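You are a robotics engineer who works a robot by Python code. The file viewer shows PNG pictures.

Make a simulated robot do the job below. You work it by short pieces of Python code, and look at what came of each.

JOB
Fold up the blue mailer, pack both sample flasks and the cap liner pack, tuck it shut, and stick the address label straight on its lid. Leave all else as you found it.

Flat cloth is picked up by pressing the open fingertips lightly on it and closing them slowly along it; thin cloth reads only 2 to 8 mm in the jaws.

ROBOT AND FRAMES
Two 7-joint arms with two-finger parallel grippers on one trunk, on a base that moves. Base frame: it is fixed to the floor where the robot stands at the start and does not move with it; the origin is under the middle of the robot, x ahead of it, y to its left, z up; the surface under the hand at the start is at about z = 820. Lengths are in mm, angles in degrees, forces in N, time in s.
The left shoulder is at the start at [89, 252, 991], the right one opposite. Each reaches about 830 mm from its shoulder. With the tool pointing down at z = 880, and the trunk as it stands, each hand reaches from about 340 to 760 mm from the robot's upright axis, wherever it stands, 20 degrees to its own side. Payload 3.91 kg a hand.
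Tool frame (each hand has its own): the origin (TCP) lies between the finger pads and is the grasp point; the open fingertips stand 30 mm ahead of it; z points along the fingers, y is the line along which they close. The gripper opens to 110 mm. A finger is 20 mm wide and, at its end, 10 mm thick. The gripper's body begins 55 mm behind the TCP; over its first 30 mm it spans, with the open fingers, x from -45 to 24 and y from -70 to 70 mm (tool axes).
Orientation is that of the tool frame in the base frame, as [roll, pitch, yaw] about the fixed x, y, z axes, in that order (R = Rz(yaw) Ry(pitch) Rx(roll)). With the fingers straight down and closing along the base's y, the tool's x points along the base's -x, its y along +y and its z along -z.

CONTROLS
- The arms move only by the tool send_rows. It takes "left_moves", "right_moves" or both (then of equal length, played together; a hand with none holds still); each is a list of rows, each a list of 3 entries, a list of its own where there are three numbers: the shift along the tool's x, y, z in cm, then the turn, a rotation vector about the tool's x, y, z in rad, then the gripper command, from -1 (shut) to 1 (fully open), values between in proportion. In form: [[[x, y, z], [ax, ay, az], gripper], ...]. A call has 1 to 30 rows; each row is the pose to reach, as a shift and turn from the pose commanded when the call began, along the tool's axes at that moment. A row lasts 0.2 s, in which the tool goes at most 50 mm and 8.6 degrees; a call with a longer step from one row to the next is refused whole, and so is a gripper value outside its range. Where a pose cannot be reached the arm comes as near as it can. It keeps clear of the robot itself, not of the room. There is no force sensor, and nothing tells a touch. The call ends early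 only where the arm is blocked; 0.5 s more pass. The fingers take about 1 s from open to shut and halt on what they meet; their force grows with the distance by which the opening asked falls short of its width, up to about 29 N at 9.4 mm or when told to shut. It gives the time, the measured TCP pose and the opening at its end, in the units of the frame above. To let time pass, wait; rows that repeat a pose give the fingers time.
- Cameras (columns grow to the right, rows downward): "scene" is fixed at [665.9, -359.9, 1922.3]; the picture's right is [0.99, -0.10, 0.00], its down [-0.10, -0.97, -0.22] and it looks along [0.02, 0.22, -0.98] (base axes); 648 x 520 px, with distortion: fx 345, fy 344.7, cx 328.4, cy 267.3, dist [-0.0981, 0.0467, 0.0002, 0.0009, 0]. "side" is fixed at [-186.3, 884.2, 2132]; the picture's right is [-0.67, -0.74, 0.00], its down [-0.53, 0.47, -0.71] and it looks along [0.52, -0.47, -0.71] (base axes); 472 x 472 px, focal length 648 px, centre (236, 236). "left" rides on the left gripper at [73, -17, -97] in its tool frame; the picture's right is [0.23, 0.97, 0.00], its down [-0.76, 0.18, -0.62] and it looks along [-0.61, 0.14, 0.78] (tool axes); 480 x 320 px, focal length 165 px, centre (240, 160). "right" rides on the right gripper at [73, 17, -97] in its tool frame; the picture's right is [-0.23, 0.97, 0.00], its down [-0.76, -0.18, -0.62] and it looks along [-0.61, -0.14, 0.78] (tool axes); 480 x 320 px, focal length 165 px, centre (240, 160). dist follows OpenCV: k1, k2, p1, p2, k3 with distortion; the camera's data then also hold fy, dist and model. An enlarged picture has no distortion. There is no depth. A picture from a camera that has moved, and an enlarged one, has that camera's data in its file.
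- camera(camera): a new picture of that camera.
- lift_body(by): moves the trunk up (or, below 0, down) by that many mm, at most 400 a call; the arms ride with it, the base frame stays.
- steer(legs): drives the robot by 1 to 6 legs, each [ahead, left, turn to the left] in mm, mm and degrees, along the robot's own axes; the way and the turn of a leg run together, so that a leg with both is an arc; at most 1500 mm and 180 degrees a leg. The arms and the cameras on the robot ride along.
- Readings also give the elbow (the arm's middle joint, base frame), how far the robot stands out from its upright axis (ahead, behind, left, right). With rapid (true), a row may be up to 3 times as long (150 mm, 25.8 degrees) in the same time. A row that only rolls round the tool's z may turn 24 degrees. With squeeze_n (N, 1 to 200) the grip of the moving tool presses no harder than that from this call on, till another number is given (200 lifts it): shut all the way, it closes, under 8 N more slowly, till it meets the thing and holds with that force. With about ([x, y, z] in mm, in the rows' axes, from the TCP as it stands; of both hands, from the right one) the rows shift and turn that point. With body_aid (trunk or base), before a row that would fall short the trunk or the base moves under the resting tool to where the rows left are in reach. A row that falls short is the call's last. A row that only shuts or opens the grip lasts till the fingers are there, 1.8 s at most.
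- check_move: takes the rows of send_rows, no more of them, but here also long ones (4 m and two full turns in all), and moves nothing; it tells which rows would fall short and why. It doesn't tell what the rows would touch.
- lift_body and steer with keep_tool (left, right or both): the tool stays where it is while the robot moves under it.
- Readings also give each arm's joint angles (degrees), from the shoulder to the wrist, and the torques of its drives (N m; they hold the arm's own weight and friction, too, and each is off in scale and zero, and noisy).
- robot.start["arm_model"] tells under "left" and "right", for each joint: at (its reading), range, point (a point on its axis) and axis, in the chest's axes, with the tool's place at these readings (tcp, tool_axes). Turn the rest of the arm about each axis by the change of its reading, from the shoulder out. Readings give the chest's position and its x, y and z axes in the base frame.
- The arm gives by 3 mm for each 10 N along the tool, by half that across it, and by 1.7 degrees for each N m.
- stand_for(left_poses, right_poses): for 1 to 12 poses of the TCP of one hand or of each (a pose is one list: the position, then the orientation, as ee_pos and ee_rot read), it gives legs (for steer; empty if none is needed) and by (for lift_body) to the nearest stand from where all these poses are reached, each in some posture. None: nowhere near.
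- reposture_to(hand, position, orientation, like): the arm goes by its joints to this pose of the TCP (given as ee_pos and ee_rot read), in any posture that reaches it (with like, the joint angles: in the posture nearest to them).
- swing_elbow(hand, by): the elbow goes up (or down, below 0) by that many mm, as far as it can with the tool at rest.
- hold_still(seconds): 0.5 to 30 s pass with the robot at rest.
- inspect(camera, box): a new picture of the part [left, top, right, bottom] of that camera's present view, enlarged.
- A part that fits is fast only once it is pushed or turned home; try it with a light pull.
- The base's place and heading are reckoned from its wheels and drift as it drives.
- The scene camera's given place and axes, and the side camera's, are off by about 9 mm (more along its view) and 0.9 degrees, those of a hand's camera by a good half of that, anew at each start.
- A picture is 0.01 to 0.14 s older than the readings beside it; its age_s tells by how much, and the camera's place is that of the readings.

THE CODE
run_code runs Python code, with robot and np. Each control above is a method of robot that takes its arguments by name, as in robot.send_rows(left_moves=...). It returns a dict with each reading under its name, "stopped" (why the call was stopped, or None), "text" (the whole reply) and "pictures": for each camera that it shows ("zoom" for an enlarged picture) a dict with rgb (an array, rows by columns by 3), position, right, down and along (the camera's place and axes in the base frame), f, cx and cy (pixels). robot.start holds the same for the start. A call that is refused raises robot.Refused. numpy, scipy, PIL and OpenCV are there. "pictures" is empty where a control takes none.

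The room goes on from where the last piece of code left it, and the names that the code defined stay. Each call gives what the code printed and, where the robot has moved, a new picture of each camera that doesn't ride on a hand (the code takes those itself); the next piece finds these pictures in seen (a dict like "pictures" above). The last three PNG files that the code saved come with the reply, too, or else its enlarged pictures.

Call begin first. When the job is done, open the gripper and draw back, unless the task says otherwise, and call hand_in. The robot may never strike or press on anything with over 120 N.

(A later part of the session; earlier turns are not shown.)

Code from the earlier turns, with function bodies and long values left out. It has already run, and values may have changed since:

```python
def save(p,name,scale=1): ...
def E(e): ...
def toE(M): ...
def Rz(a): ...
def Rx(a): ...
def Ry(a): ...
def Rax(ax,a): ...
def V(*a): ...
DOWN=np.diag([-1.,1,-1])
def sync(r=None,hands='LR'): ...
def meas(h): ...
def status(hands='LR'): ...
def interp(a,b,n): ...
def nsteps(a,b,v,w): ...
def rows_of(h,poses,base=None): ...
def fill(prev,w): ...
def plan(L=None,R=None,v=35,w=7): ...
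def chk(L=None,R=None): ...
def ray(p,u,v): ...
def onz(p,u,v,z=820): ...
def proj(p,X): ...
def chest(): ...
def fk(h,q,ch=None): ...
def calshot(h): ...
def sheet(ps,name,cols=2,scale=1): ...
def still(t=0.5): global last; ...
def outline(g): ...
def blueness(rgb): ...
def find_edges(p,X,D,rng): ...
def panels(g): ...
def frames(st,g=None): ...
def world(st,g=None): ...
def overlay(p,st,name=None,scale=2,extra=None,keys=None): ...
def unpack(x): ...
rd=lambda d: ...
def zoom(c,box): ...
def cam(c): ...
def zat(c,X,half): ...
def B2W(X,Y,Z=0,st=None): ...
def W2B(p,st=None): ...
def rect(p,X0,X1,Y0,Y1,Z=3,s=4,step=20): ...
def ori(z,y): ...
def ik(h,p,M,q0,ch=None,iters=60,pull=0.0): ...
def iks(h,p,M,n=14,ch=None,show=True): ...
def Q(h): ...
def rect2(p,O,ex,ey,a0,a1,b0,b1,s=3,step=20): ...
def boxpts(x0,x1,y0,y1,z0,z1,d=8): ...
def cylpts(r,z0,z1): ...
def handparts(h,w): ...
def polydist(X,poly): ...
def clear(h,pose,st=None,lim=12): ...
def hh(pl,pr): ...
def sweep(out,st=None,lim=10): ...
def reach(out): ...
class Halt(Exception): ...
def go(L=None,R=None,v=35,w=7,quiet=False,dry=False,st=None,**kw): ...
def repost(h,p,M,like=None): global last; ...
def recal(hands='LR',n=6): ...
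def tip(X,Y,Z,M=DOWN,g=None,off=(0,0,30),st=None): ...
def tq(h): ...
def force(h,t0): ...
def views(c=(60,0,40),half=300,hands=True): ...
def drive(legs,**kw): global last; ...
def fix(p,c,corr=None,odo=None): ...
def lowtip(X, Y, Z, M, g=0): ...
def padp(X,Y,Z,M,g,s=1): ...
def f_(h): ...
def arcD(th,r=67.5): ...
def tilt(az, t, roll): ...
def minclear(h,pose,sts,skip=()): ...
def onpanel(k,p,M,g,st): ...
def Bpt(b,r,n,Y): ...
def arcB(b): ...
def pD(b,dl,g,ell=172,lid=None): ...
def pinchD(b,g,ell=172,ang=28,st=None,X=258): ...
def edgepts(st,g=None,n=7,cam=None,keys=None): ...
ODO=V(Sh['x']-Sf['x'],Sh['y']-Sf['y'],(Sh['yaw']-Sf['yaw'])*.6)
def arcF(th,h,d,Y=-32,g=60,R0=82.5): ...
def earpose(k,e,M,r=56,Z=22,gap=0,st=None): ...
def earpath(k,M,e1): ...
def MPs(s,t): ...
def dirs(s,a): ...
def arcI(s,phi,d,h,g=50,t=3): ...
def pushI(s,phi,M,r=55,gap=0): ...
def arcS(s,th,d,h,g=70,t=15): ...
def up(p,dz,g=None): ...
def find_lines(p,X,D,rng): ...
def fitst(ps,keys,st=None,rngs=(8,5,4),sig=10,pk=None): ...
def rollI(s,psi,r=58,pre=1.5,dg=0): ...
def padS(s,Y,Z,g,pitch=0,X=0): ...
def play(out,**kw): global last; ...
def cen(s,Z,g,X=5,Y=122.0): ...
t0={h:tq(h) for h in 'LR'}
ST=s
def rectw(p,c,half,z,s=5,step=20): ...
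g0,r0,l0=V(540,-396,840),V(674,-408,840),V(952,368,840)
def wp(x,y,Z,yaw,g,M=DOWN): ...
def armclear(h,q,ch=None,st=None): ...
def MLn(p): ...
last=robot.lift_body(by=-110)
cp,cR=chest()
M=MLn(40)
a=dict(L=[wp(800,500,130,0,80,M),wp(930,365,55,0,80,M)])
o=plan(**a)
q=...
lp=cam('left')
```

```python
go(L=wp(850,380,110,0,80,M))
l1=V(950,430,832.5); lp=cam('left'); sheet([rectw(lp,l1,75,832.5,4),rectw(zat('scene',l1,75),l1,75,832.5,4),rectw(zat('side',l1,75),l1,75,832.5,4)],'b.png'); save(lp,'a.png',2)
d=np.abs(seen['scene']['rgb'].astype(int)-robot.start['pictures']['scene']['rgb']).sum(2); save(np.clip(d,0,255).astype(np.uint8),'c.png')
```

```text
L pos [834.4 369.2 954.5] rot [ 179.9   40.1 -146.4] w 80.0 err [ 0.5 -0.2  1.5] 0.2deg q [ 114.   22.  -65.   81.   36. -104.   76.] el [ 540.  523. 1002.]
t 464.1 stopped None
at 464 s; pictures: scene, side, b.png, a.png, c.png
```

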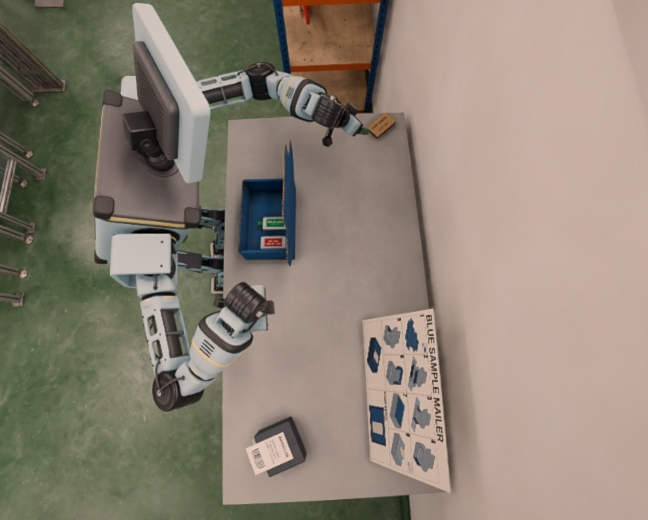

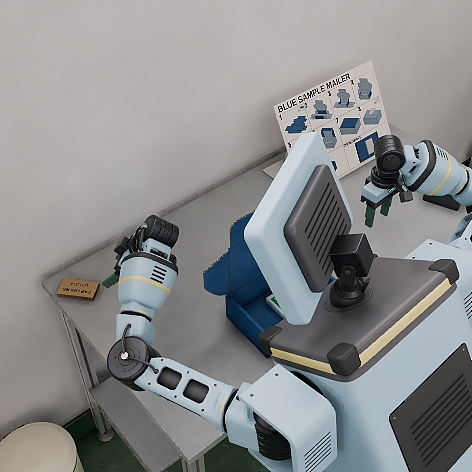

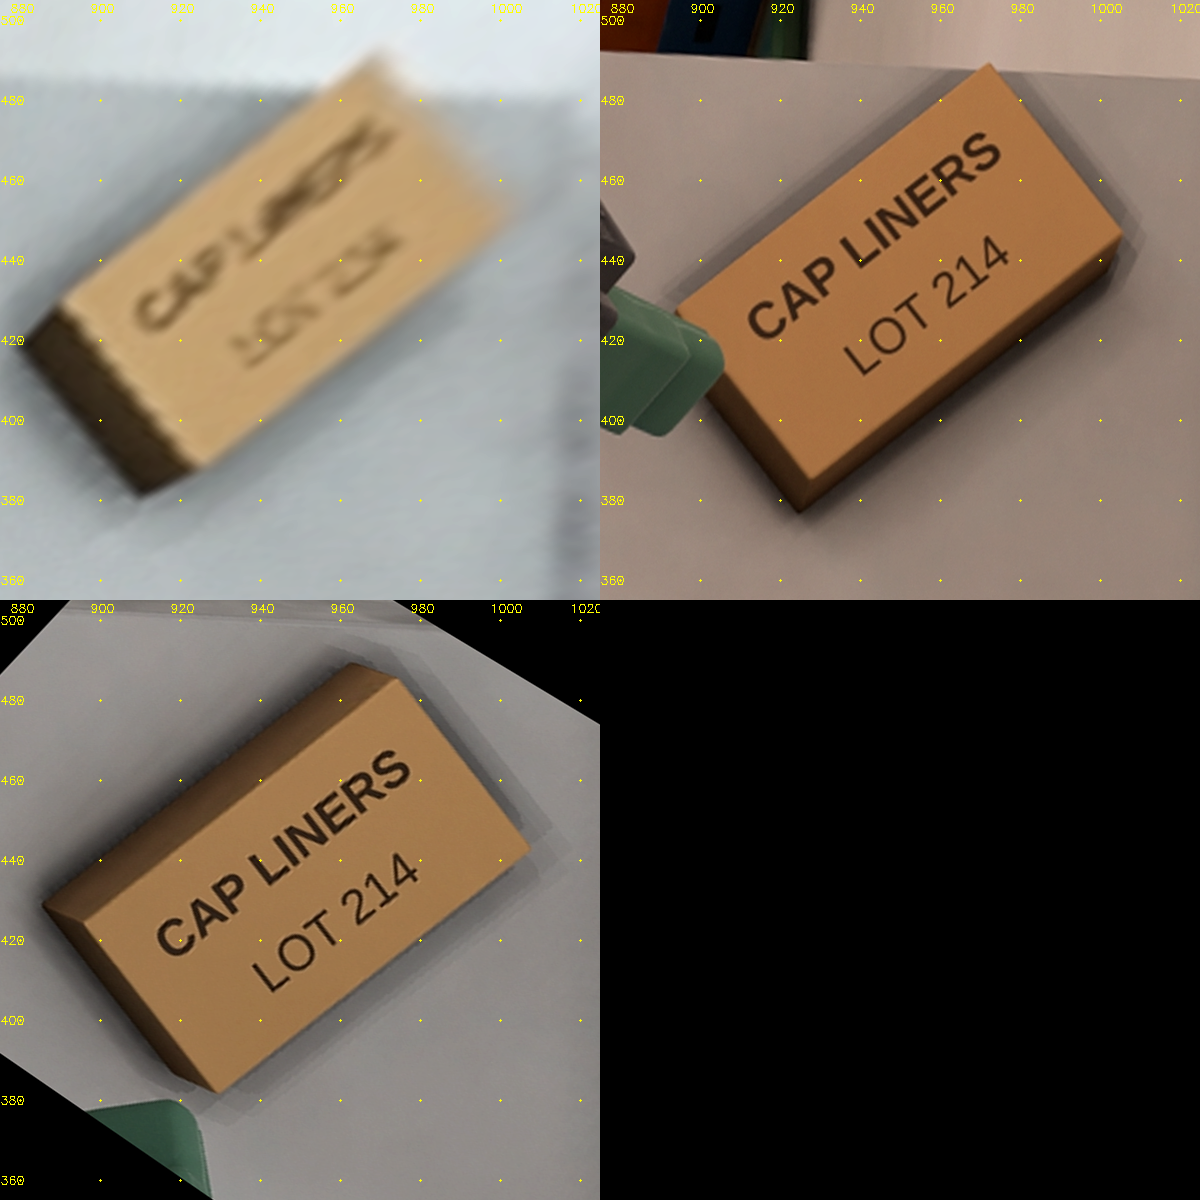

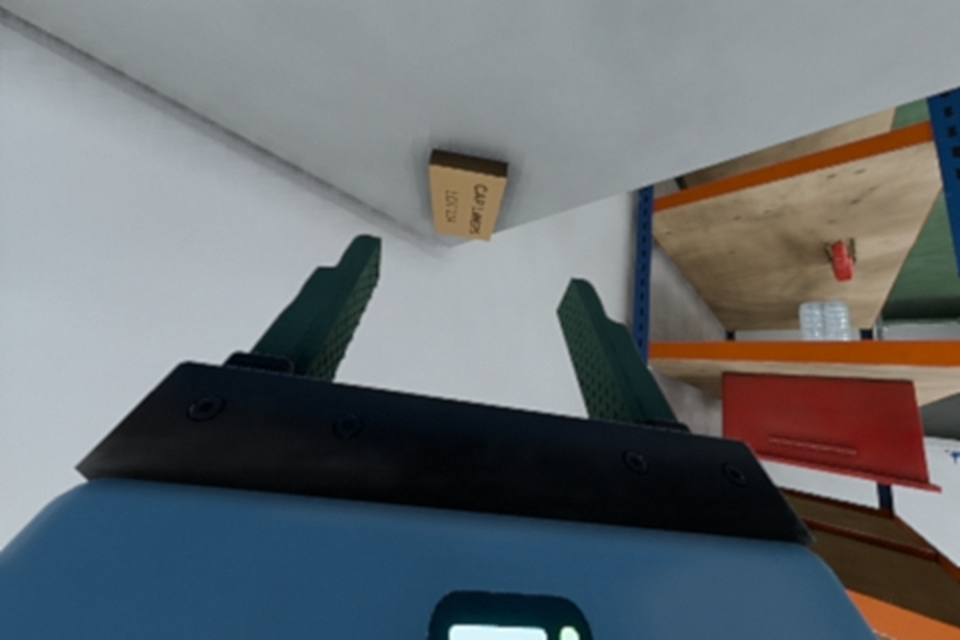

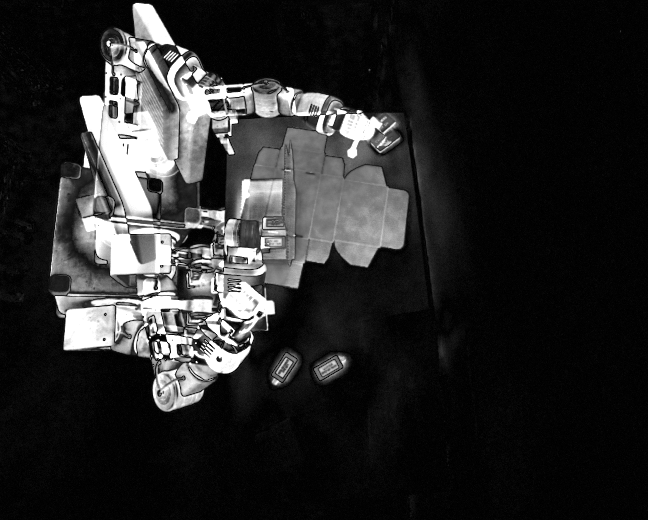

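```python
M=Rz(38)@Ry(-40)@DOWN
go(L=wp(925,420,50,0,84,M)); print(armclear('L',Q('L')))
lp=cam('left'); save(rectw(lp,l1,75,832.5,4),'b.png',1.3)
chk(L=wp(946,436,7.5,0,84,M))
```

```text
L pos [909.5 408.2 893.9] rot [ 179.9   39.9 -142.1] w 84.5 err [-0.3  0.1  0.9] 0.1deg q [114.  16. -68.  55.  33. -87.  70.] el [546. 483. 996.]
t 465.6 stopped None
[(173, 'DL', 120), (97, 'DL', 120)]
every row is in reach
at 466 s; pictures: scene, side, b.png
```

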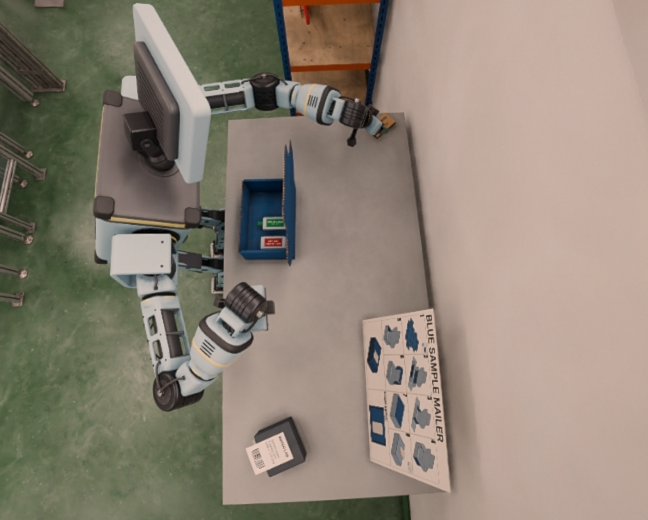

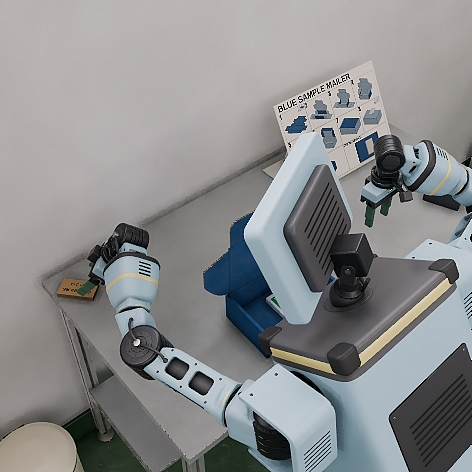

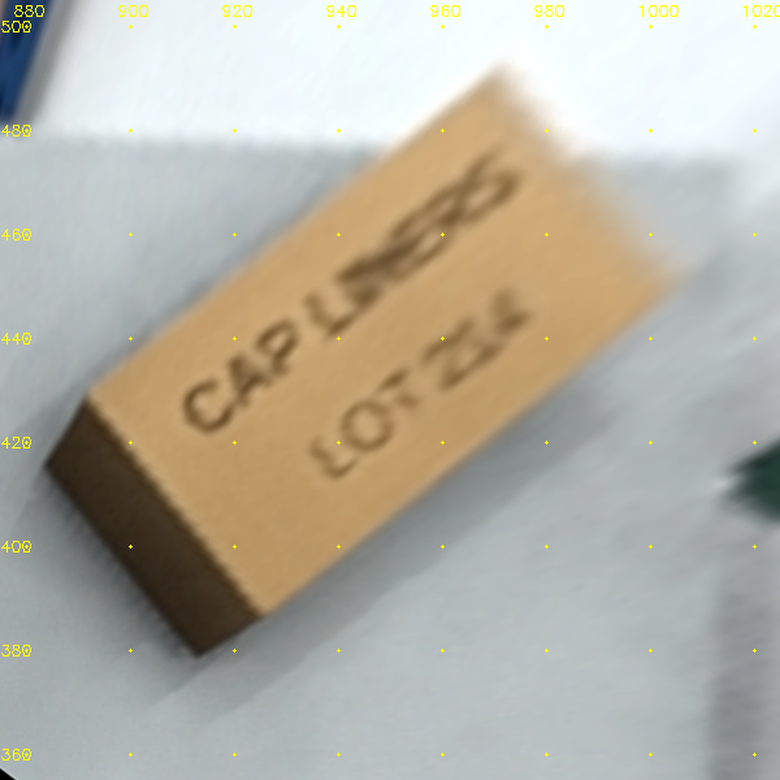

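```python
go(L=[wp(945,437,28,0,84,M),wp(951,441.5,8,0,84,M)],v=10); im=[cam('left')]
go(L=[(None,None,0)]*2,squeeze_n=15); zg=meas('L')[0][2]; im+=[cam('left')]
go(L=wp(935,430,45,0,0,M),v=12); im+=[cam('left')]; sheet(im,'a.png',scale=1.3)
```

```text
L pos [935.2 428.8 851.6] rot [ 179.9   39.9 -142.1] w 84.5 err [-0.6 -0.8  0.6] 0.1deg q [112.  12. -67.  41.  31. -77.  67.] el [553. 462. 984.]
t 467.4 stopped None
L pos [934.8 427.8 851.2] rot [ 179.8   39.9 -142.1] w 53.7 err [-1.  -1.8  0.2] 0.2deg q [112.  12. -67.  41.  31. -77.  67.] el [553. 462. 984.]
t 469.1 stopped None
L pos [920.1 417.6 888.8] rot [ 179.9   39.9 -142.1] w 53.7 err [ 0.3 -0.5  0.8] 0.1deg q [114.  15. -68.  51.  33. -85.  69.] el [548. 480. 998.]
t 470.4 stopped None
at 470 s; pictures: scene, side, a.png
```

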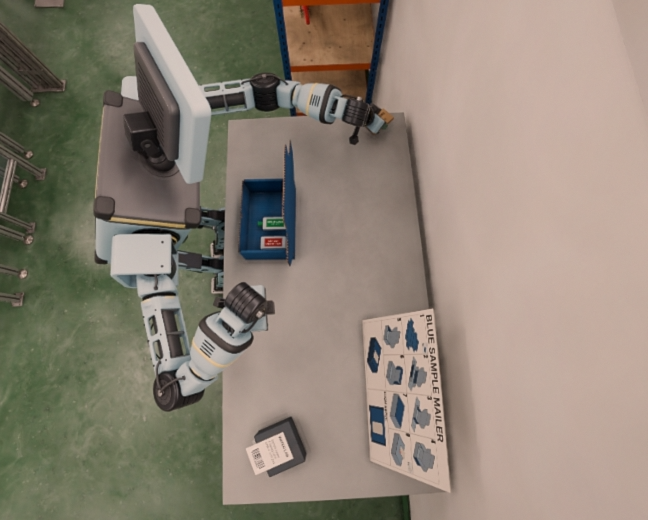

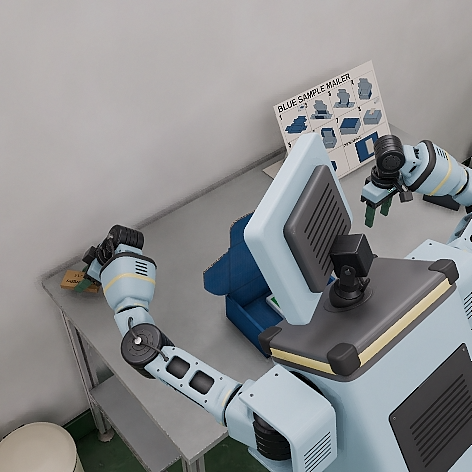

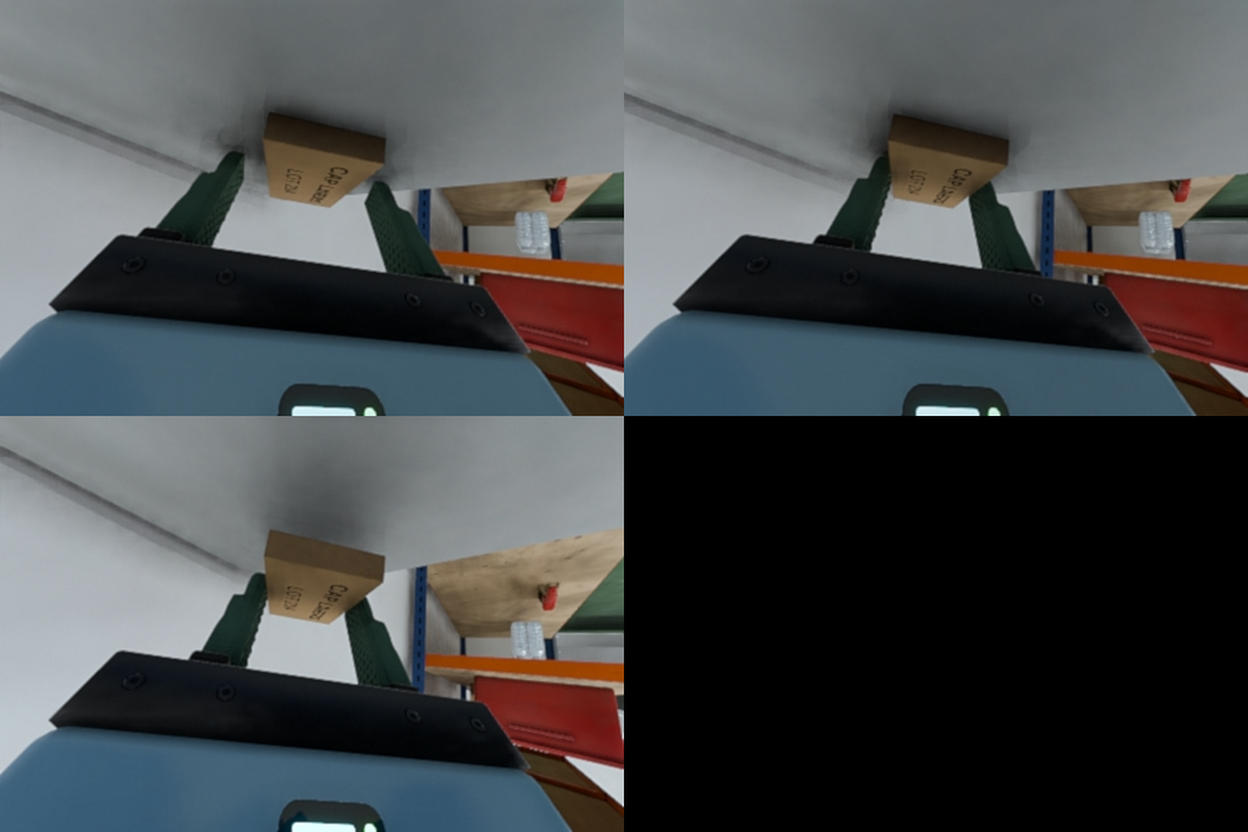

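```python
M2=Rz(-15)@Ry(-40)@DOWN
a=dict(L=[wp(800,430,70,0,0,Rz(10)@Ry(-40)@DOWN),wp(680,405,40,0,0,M2),wp(680,405,16,0,0,M2)]); o=plan(**a); q=Q('L')
for p in o['L'][::3]+o['L'][-1:]: q,e=ik('L',p[0],p[1],q); print(armclear('L',q),q.round(0),round(e,3))
go(**a,dry=True)
```

```text
[(215, 'DL', 110), (111, 'DL', 110)] [112.  23. -68.  66.  35. -88.  69.] 0.0
[(261, 'SL', 99), (90, 'DL', 99)] [107.  40. -65.  97.  42. -89.  63.] 0.0
[(272, 'F', 93), (103, 'DL', 93)] [102.  53. -62. 119.  50. -83.  57.] 0.0
[(272, 'F', 87), (136, 'DL', 87)] [ 94.  62. -63. 131.  50. -73.  51.] 0.0
[(272, 'F', 87), (136, 'DL', 87)] [ 94.  62. -63. 131.  50. -73.  51.] 0.0
n 10 clear: {'L-f+-table': (10, 9), 'L-f--table': (10, 9)}
at 470 s; pictures: scene, side
```

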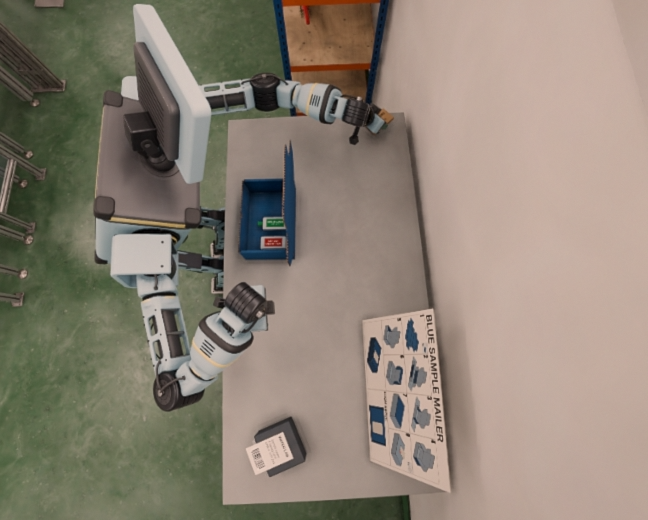

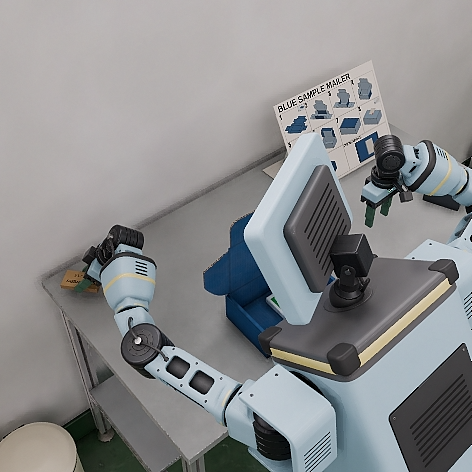

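```python
go(**a,v=25,quiet=True); t0['L']=tq('L')
for Z in np.arange(11,3,-1.5):
    go(L=wp(680,405,Z,0,0,M2),quiet=True); f=f_('L'); print(Z,f,meas('L')[0][2]-zg)
    if f[2]>1.5 or meas('L')[0][2]-zg<-0.5: break
go(L=[(None,None,80)]*3,quiet=True)
go(L=[wp(680,405,25,0,80,M2),wp(678,405.5,45,-15,80)])
l2=V(677,406,832.5); lp=cam('left'); save(rectw(lp,l2,75,832.5,4),'b.png',1.3)
```

```text
11.0 [ 0.3 -0.2 -0.2] 4.5
9.5 [-0.2  0.1  0.7] 3.2999999999999545
8.0 [ 0.7 -0.3 -0.1] 0.5
6.5 [ 2.4 -0.9  0.1] -0.10000000000002274
5.0 [ 1.5 -0.7  1.9] -0.3000000000000682
L pos [676.6 403.5 895.4] rot [179.9  -0.2 165. ] w 79.4 err [-1.4 -2.   0.4] 0.2deg q [ 115.   44.  -70.  100.   86. -105.   40.] el [ 480.  631. 1008.]
t 478.6 stopped None
at 479 s; pictures: scene, side, b.png
```

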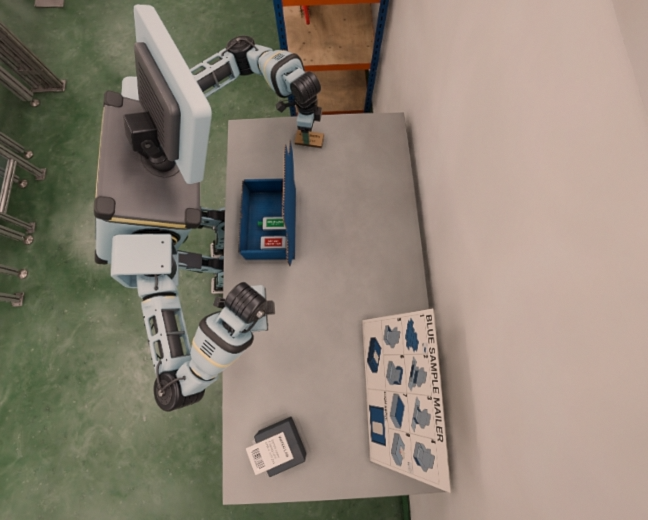

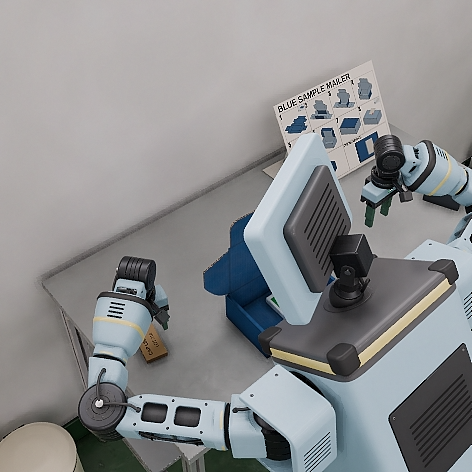

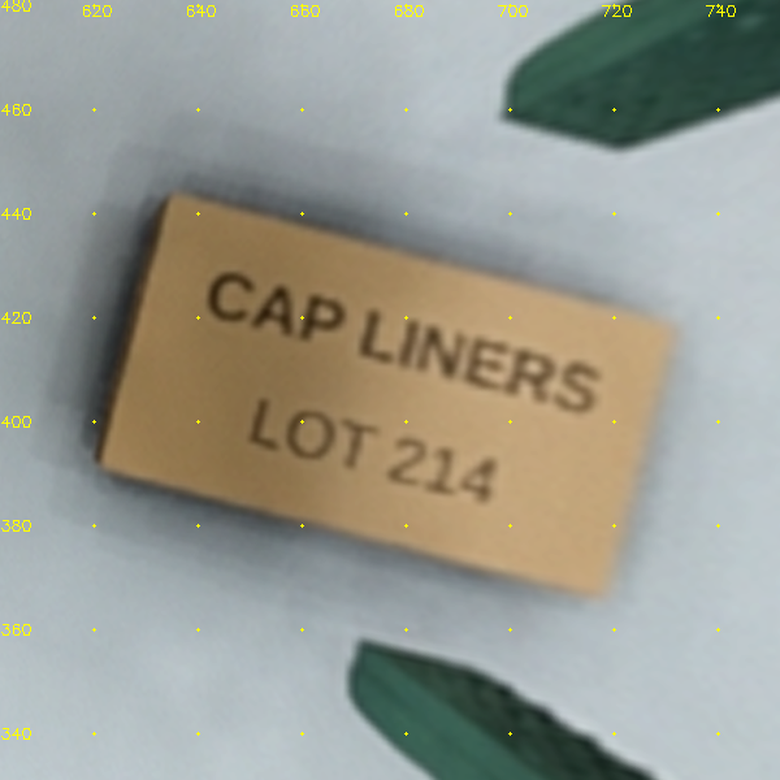

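```python
go(L=wp(677,405.5,3.5,-15,80),v=12,quiet=True); go(L=[(None,None,0)]*2); zg=meas('L')[0][2]
go(L=[wp(677,405.5,100,-15,0),wp(630,500,110,-5,0)],v=25)
drive([[-120,0,0],[0,-125,0]])
last=robot.lift_body(by=100); sync(last); print(last['chest position']); status()
```

```text
L pos [675.3 404.9 854.4] rot [179.8   0.  164.9] w 53.6 err [-1.7 -0.6  0.9] 0.2deg q [ 110.   44.  -71.  101.   82. -101.   39.] el [476. 634. 989.]
t 481.6 stopped None
L pos [628.  498.5 960.2] rot [-179.8   -0.3  174.7] w 53.6 err [-2.  -1.5  0.2] 0.5deg q [ 128.   61.  -76.  107.   98. -106.   42.] el [ 409.  696. 1062.]
t 484.0 stopped None
[24.9, 38.7, 0.5] None [538.0, 315.0, 600.0, 653.0]
[71.3, 38.1, 1145.1]
L pos [ 510.7  369.3 1058.8] rot [-179.9    0.2  175.3] w 53.6 err [0. 0. 0.] 0.0deg q [ 107.   56.  -58.  103.   90. -115.   41.] el [ 292.  550. 1120.]
R pos [ 385.3 -363.2 1089.1] rot [-179.8    0.  -179.5] w 54.4 err [0. 0. 0.] 0.0deg q [ 106.   81.  -51.  123.  105. -115.   45.] el [ 174. -538. 1138.]
t 488.2 stopped None
at 488 s; pictures: scene, side
```

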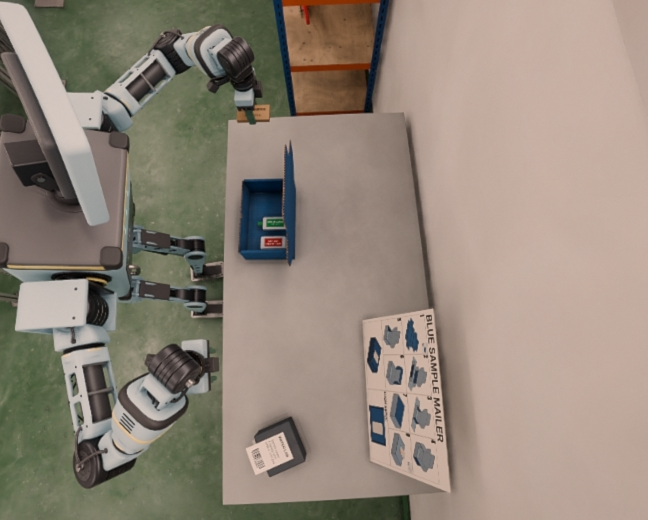

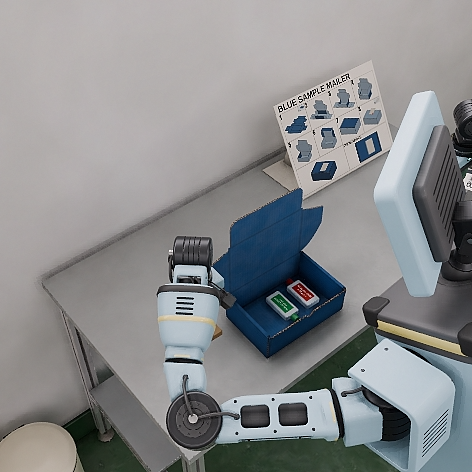

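```python
go(L=tip(-30,230,130,Rz(-20)@DOWN,0),R=tip(-30,-230,130,Rz(20)@DOWN,60),quiet=True); recal()
hp=[cam('left'),cam('right')]
go(L=tip(-40,220,150,Rx(-25)@DOWN,0),R=tip(-30,-220,120,Rx(30)@DOWN,60),quiet=True); hp+=[cam('left'),cam('right')]
go(L=tip(-40,190,130,Ry(-15)@DOWN,0),R=tip(-30,-190,140,Ry(-25)@DOWN,60),quiet=True); hp+=[cam('left'),cam('right')]
Sh=fitst(hp,['x','y','yaw'],rngs=(10,6,4)); sheet([overlay(p,Sh,scale=1.2) for p in hp],'a.png'); print(ST)
```

```text
recal L [-0.9  1.2  2.3] [-0.1  0.2  0.3] [0.5 0.6 0.7]
recal R [ 0.1  0.1 -0.1] [ 0.  -0.1 -0. ] [0.2 0.6 0.4]
[3, 5, 37, 21, 2, 3, 1, 0, 0, 0, 15, 6] med 1.19 {'x': 522.6, 'y': 84.3, 'yaw': -4.2}
{'x': 521.3850452095738, 'y': 85.23082511223889, 'z': 821.4, 'yaw': -4.961889267643126, 'DL': 0, 'B': 89.0958974156904, 'LID': 1.3187380954761276, 'F': 85.89269463482368, 'EFR': 90, 'EBR': 90, 'PR': 90, 'IR': 90, 'SR': 90, 'EFL': 90, 'EBL': 90, 'PL': 90, 'IL': 90, 'SL': 90}
at 497 s; pictures: scene, side, a.png
```

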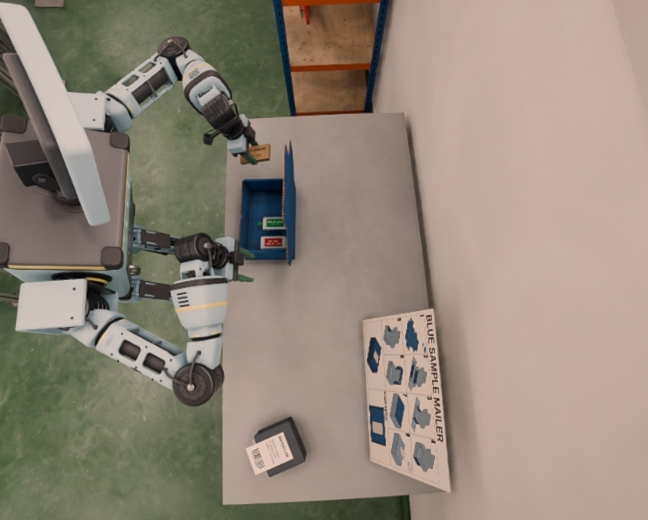

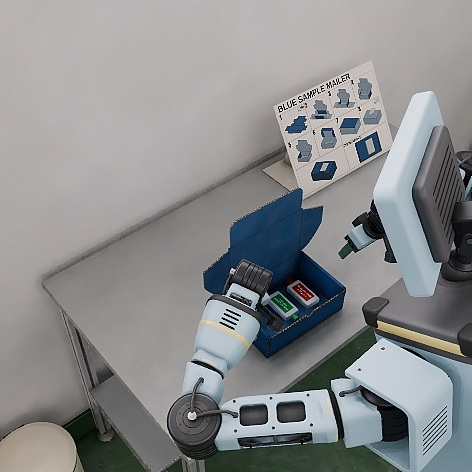

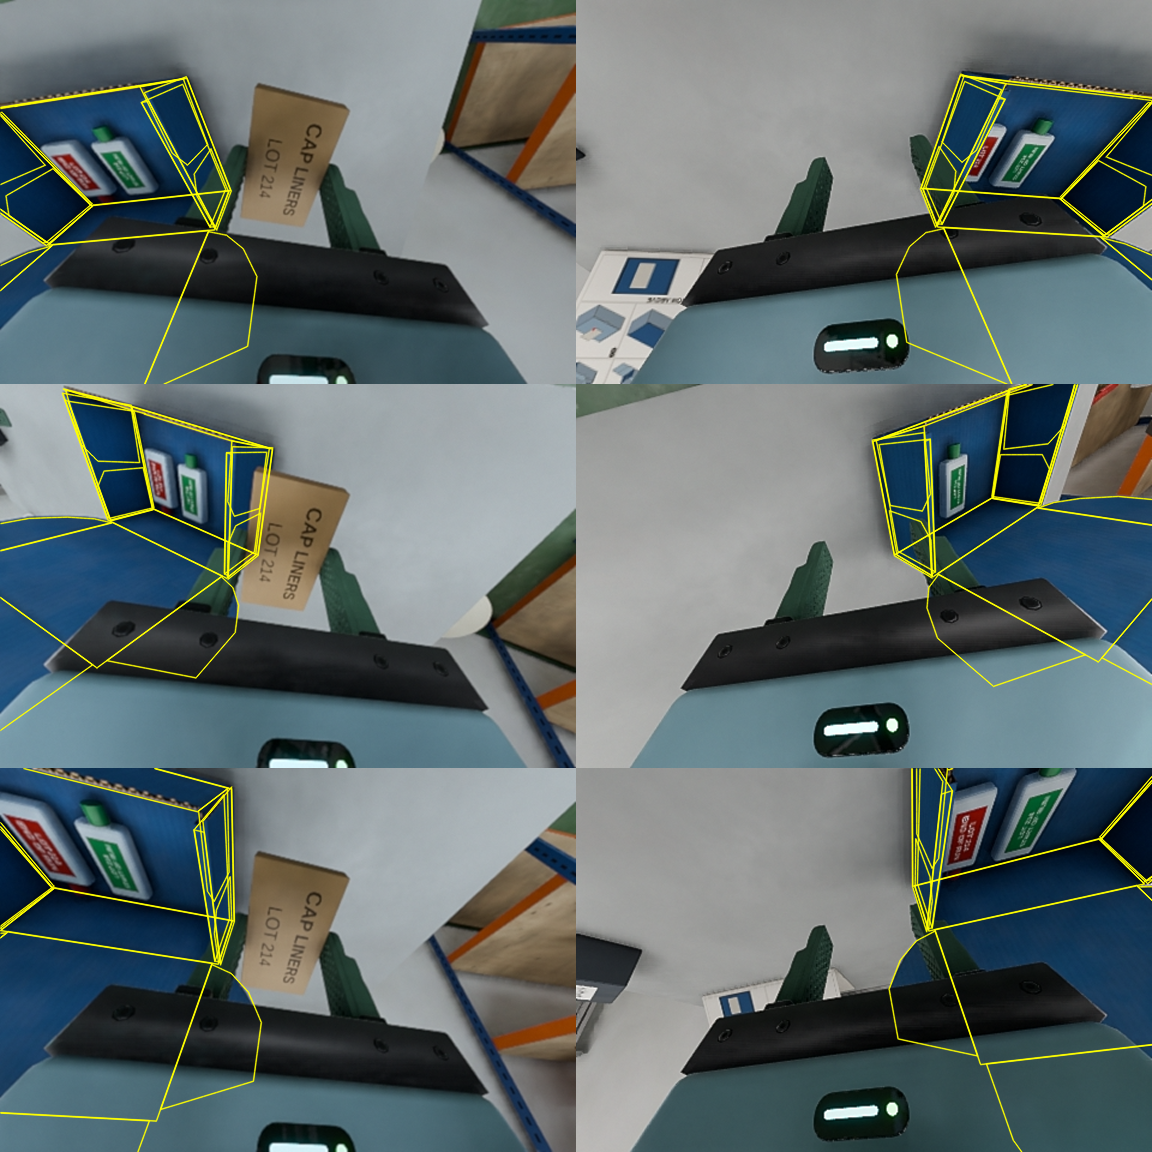

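```python
ODO=ODO+V(.6,-.3,.25); ST.update(x=522,y=85,yaw=-4.7)
a=dict(L=[tip(-5,150,120,DOWN,0),tip(5,64,115,DOWN,0),tip(15,64,105,DOWN,0),tip(15,64,16,DOWN,0)],R=[tip(-30,-260,140,DOWN,60)]); go(**a,dry=True); go(**a,v=25)
im=[cam('left')]; t0['L']=tq('L')
for Z in np.arange(10,2,-1.5):
    go(L=tip(15,64,Z),quiet=True); f=f_('L'); print(Z,f,meas('L')[0][2]-zg-2.7)
    if f[2]>2 : break
go(L=[(None,None,64)]*3,quiet=True); im+=[cam('left')]
go(L=[tip(15,64,60),tip(0,64,125),tip(-20,260,140)],v=25); sheet(im,'a.png',scale=1.3); sheet([zat('scene',B2W(0,0,10),140),zat('side',B2W(0,0,10),140)],'b.png')
```

```text
n 11 clear: {}
L pos [542.5 147.1 864.1] rot [179.8   0.3 174.8] w 53.6 err [ 0.3 -0.5 -1.9] 0.6deg q [ 99.  26. -80.  93.  74. -93.  60.] el [ 385.  412. 1044.]
R pos [ 469.9 -170.8  990.8] rot [179.8   0.2 175.4] w 60.3 err [-0.9  0.9  0.8] 0.3deg q [ 107.   48.  -71.  118.   90. -104.   74.] el [ 334. -439. 1104.]
t 500.9 stopped None
10.0 [-0.3 -0.4  2.1] 3.100000000000068
L pos [524.4 345.3 988. ] rot [179.9   0.  174.8] w 63.6 err [ 1.  -0.5 -2. ] 0.5deg q [ 109.   55.  -73.  104.   88. -101.   42.] el [ 299.  545. 1120.]
t 505.5 stopped None
at 505 s; pictures: scene, side, a.png, b.png
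```

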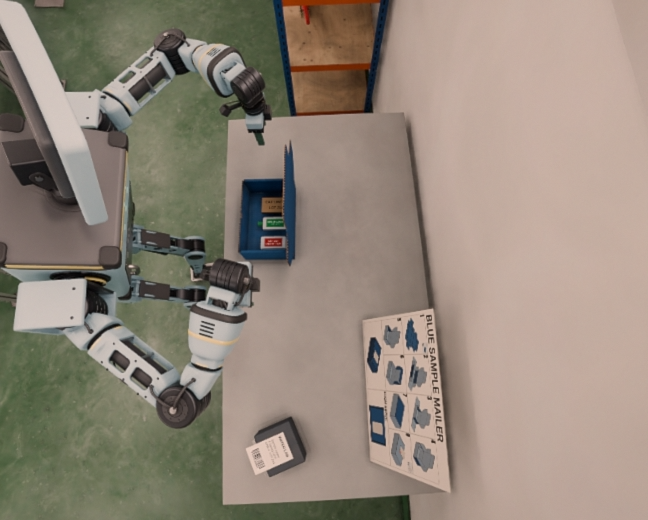

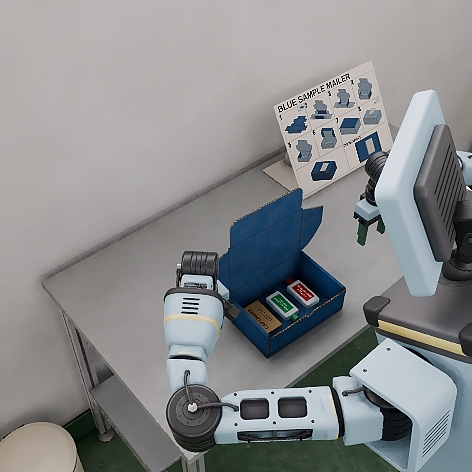

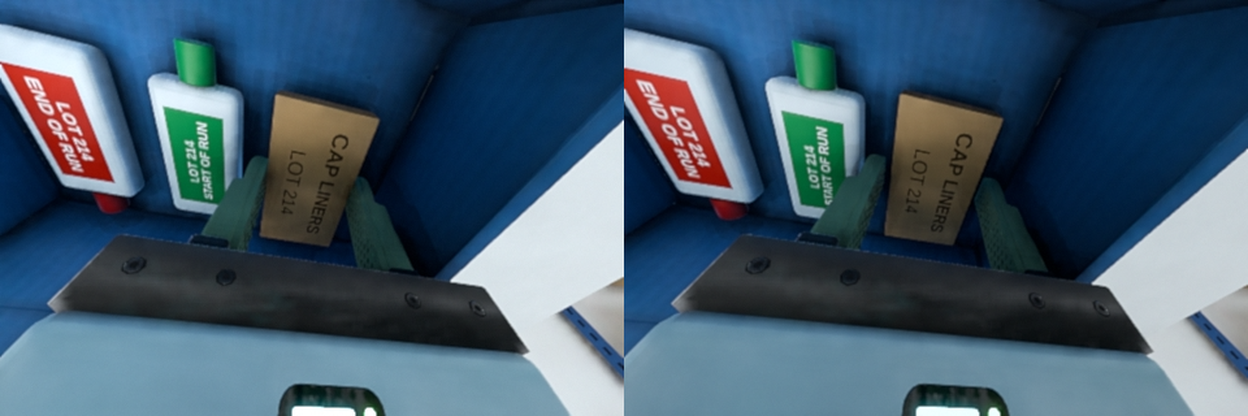

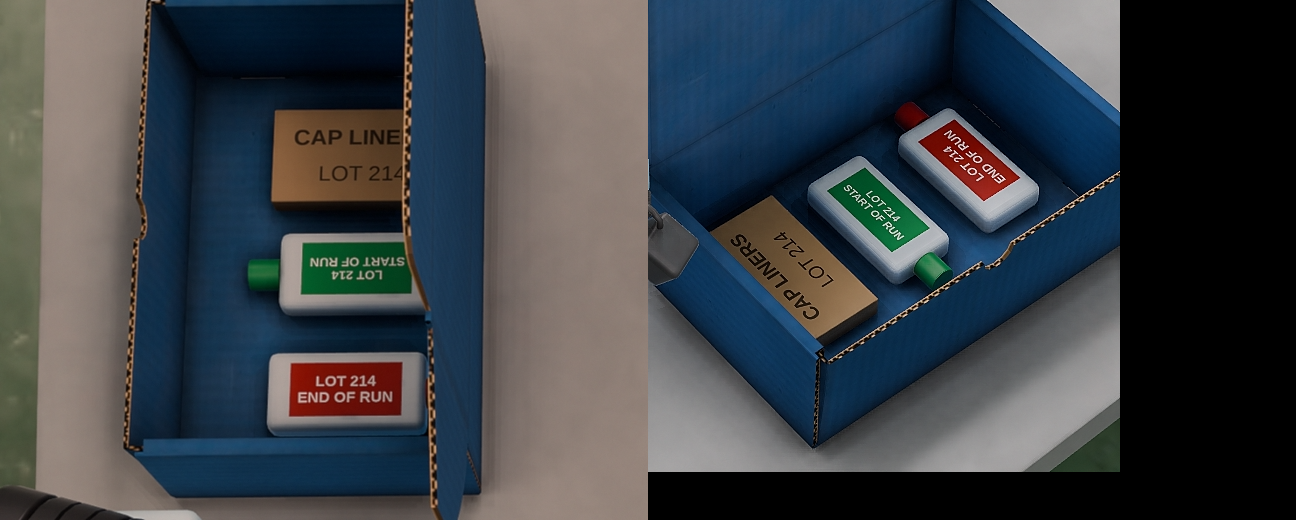

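```python
FREE={'F':[1,4],'T':[0,3,6],'D':[1,2,3,4],'S':[0,2],'base':[0,1,2,3]}
ps=views((30,0,120),230,hands=False); ST=fitst(ps,['x','y','yaw','F','B','LID','DL','DR','T'],rngs=(6,4),sig=3)
def pF(s,dl,lid,g,back=0,ang=68):
    k='DL' if s>0 else 'DR'; z=V(-np.sin(np.radians(ang)),-s*np.cos(np.radians(ang)),0)
    x=V(-np.cos(np.radians(ang)),s*np.sin(np.radians(ang)),0); M=np.stack([x,np.cross(z,x),z],1)
    return onpanel(k,V(164.5+120,s*(114.8+42),0)-z*back,M,g,dict(ST,**{k:dl,'LID':lid}))
for s_,h in ((1,'L'),(-1,'R')):
    q=Q(h); d0=ST['DL' if s_>0 else 'DR']
    for dl,lid,g,b in ((d0,ST['LID'],24,65),(d0,ST['LID'],24,0),(45,1,3,0),(92,1,3,0),(92,20,3,0),(92,40,3,0),(92,56,3,0),(92,56,20,65)):
        p=pF(s_,dl,lid,g,b); q,e=ik(h,p[0],p[1],q,pull=.1)
        print(h,dl//1,lid//1,q.round(0),round(e,3),{'-'.join(k):round(v) for k,v in clear(h,p,dict(ST,DL=dl,DR=dl,LID=lid),14).items()},fk(h,q)[2][[3,5]].round(0).tolist(),armclear(h,q,st=dict(ST,DL=dl,DR=dl,LID=lid)))
print(hh(pF(1,92,30,3),pF(-1,92,30,3)))
```

```text
[52, 56, 11, 20] med 0.30 {'x': 521.7, 'y': 85.1, 'yaw': -4.7, 'F': 86.2, 'B': 89.3, 'LID': 0.9, 'DL': 0.2, 'DR': -0.1, 'T': 0.7}
L 0.0 0.0 [122.  38. -76.  73. 108. -95. -56.] 0.0 {} [[365.0, 473.0, 1170.0], [623.0, 330.0, 1261.0]] [(300, 'DL', 291), (138, 'T', 295)]
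L 0.0 0.0 [116.  38. -78.  77. 105. -88. -54.] 0.0 {'f+-DL': 9, 'f--DL': 12} [[368.0, 471.0, 1142.0], [621.0, 306.0, 1201.0]] [(287, 'DL', 266), (84, 'T', 267)]
L 45 1 [116.  46. -79. 101.  89. -79.   5.] 0.0 {'f+-DL': -1, 'f--DL': 1} [[340.0, 508.0, 1141.0], [539.0, 279.0, 1200.0]] [(304, 'DL', 266), (82, 'T', 266)]
L 92 1 [123.  38. -87. 108.  76. -86.  67.] 0.0 {'f+-DL': -1, 'f--DL': 1} [[364.0, 474.0, 1169.0], [499.0, 198.0, 1200.0]] [(298, 'DL', 292), (74, 'T', 294)]
L 92 20 [116.  45. -87. 129.  50. -84.  82.] 0.0 {'f+-DL': -1, 'f--DL': 1} [[341.0, 507.0, 1136.0], [409.0, 206.0, 1147.0]] [(307, 'DL', 261), (74, 'T', 261)]
L 92 40 [ 96.  48. -86. 140.  11. -89.  87.] 0.0 {'f+-DL': -2, 'f--DL': 1} [[315.0, 519.0, 1054.0], [339.0, 211.0, 1062.0]] [(281, 'T', None), (74, 'T', 184)]
L 92 56 [ 68.  48. -77. 139. -25. -83.  83.] 0.0 {'f+-DL': -2, 'f+-PL': 14, 'f--DL': 1} [[254.0, 518.0, 961.0], [306.0, 214.0, 980.0]] [(270, 'T', None), (74, 'T', None)]
L 92 56 [ 48.  47. -64. 144. -33. -85.  70.] 0.247 {} [[190.0, 514.0, 913.0], [266.0, 220.0, 968.0]] [(290, 'T', None), (116, 'T', None)]
R -1.0 0.0 [120.  36. -74.  86. 103. -90. -32.] 0.0 {} [[378.0, -383.0, 1163.0], [582.0, -173.0, 1261.0]] [(313, 'DR', 284), (138, 'T', 288)]
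R -1.0 0.0 [115.  34. -77.  88.  99. -83. -31.] 0.0 {'f+-DR': 12, 'f--DR': 9} [[384.0, -375.0, 1137.0], [584.0, -149.0, 1200.0]] [(295, 'DR', 262), (84, 'T', 262)]
R 45 1 [118.  36. -82. 106.  83. -80.  30.] 0.0 {'f+-DR': 1, 'f--DR': -1} [[378.0, -385.0, 1152.0], [507.0, -109.0, 1200.0]] [(305, 'DR', 275), (82, 'T', 277)]
R 92 1 [127.  24. -92. 105.  78. -89.  88.] 0.0 {'f+-DR': 1, 'f--DR': -1} [[402.0, -321.0, 1196.0], [481.0, -23.0, 1200.0]] [(299, 'DR', 309), (74, 'T', 321)]
R 92 20 [126.  24. -98. 123.  55. -93. 107.] 0.0 {'f+-DR': 1, 'f--DR': -1} [[404.0, -321.0, 1187.0], [391.0, -15.0, 1147.0]] [(273, 'T', 302), (74, 'T', 272)]
R 92 40 [ 117.   19. -106.  132.   26. -109.  118.] 0.0 {'f+-DR': 1, 'f--DR': -1} [[415.0, -295.0, 1133.0], [321.0, -9.0, 1062.0]] [(228, 'T', 258), (66, 'T', 196)]
R 92 56 [  73.   21.  -86.  130.  -31. -110.   80.] 0.0 {'f+-DR': 1, 'f--DR': -2, 'f--PR': 14} [[326.0, -307.0, 920.0], [288.0, -7.0, 980.0]] [(235, 'SR', None), (74, 'T', None)]
R 92 56 [ 28.   5. -60. 137. -61. -85.  45.] 0.0 {} [[117.0, -219.0, 805.0], [225.0, -1.0, 994.0]] [(306, 'SR', None), (127, 'T', None)]
106.5188997081543
at 505 s; pictures: 1090_zoom.png, 1091_zoom.png
```

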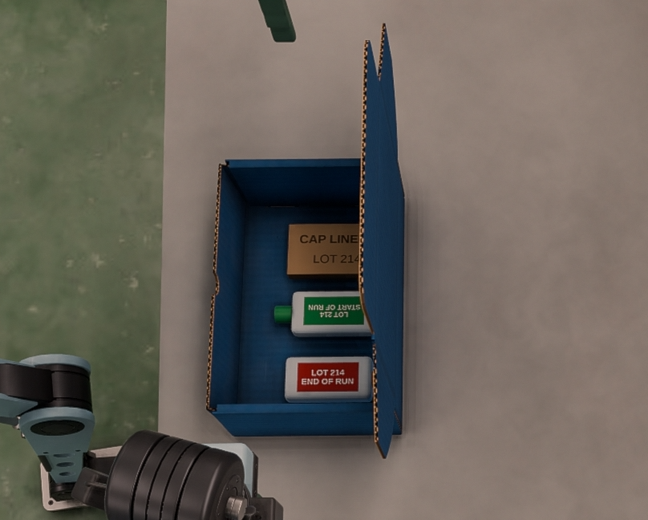

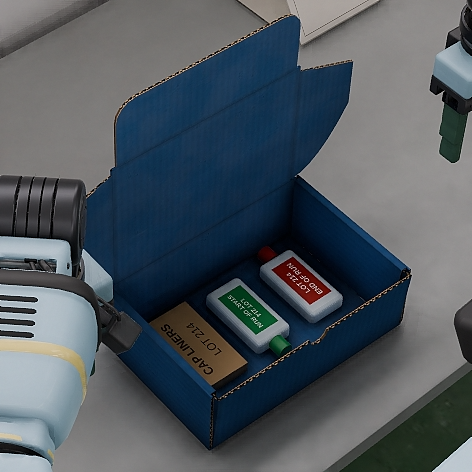

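```python
import inspect as _insp
status()
print(ST)
a=cam('scene'); b=cam('side')
save(a,'a.png',2); save(b,'b.png',2)
```

```text
L pos [524.4 345.3 988. ] rot [179.9   0.  174.8] w 63.6 err [ 1.  -0.5 -2. ] 0.5deg q [ 109.   55.  -73.  104.   88. -101.   42.] el [ 299.  545. 1120.]
R pos [ 469.8 -170.7  990.7] rot [179.8   0.2 175.4] w 60.3 err [-1.   1.   0.7] 0.3deg q [ 107.   48.  -71.  118.   90. -104.   74.] el [ 335. -438. 1108.]
t 505.5 stopped None
{'x': 521.7238446479471, 'y': 85.10297769460196, 'z': 821.4, 'yaw': -4.7440782379854465, 'DL': 0.18003163438802236, 'B': 89.29528400075283, 'LID': 0.8847375504329011, 'F': 86.19429919742194, 'EFR': 90, 'EBR': 90, 'PR': 90, 'IR': 90, 'SR': 90, 'EFL': 90, 'EBL': 90, 'PL': 90, 'IL': 90, 'SL': 90, 'DR': -0.07354461893245859, 'T': 0.666254289693634}
at 505 s; pictures: a.png, b.png
```

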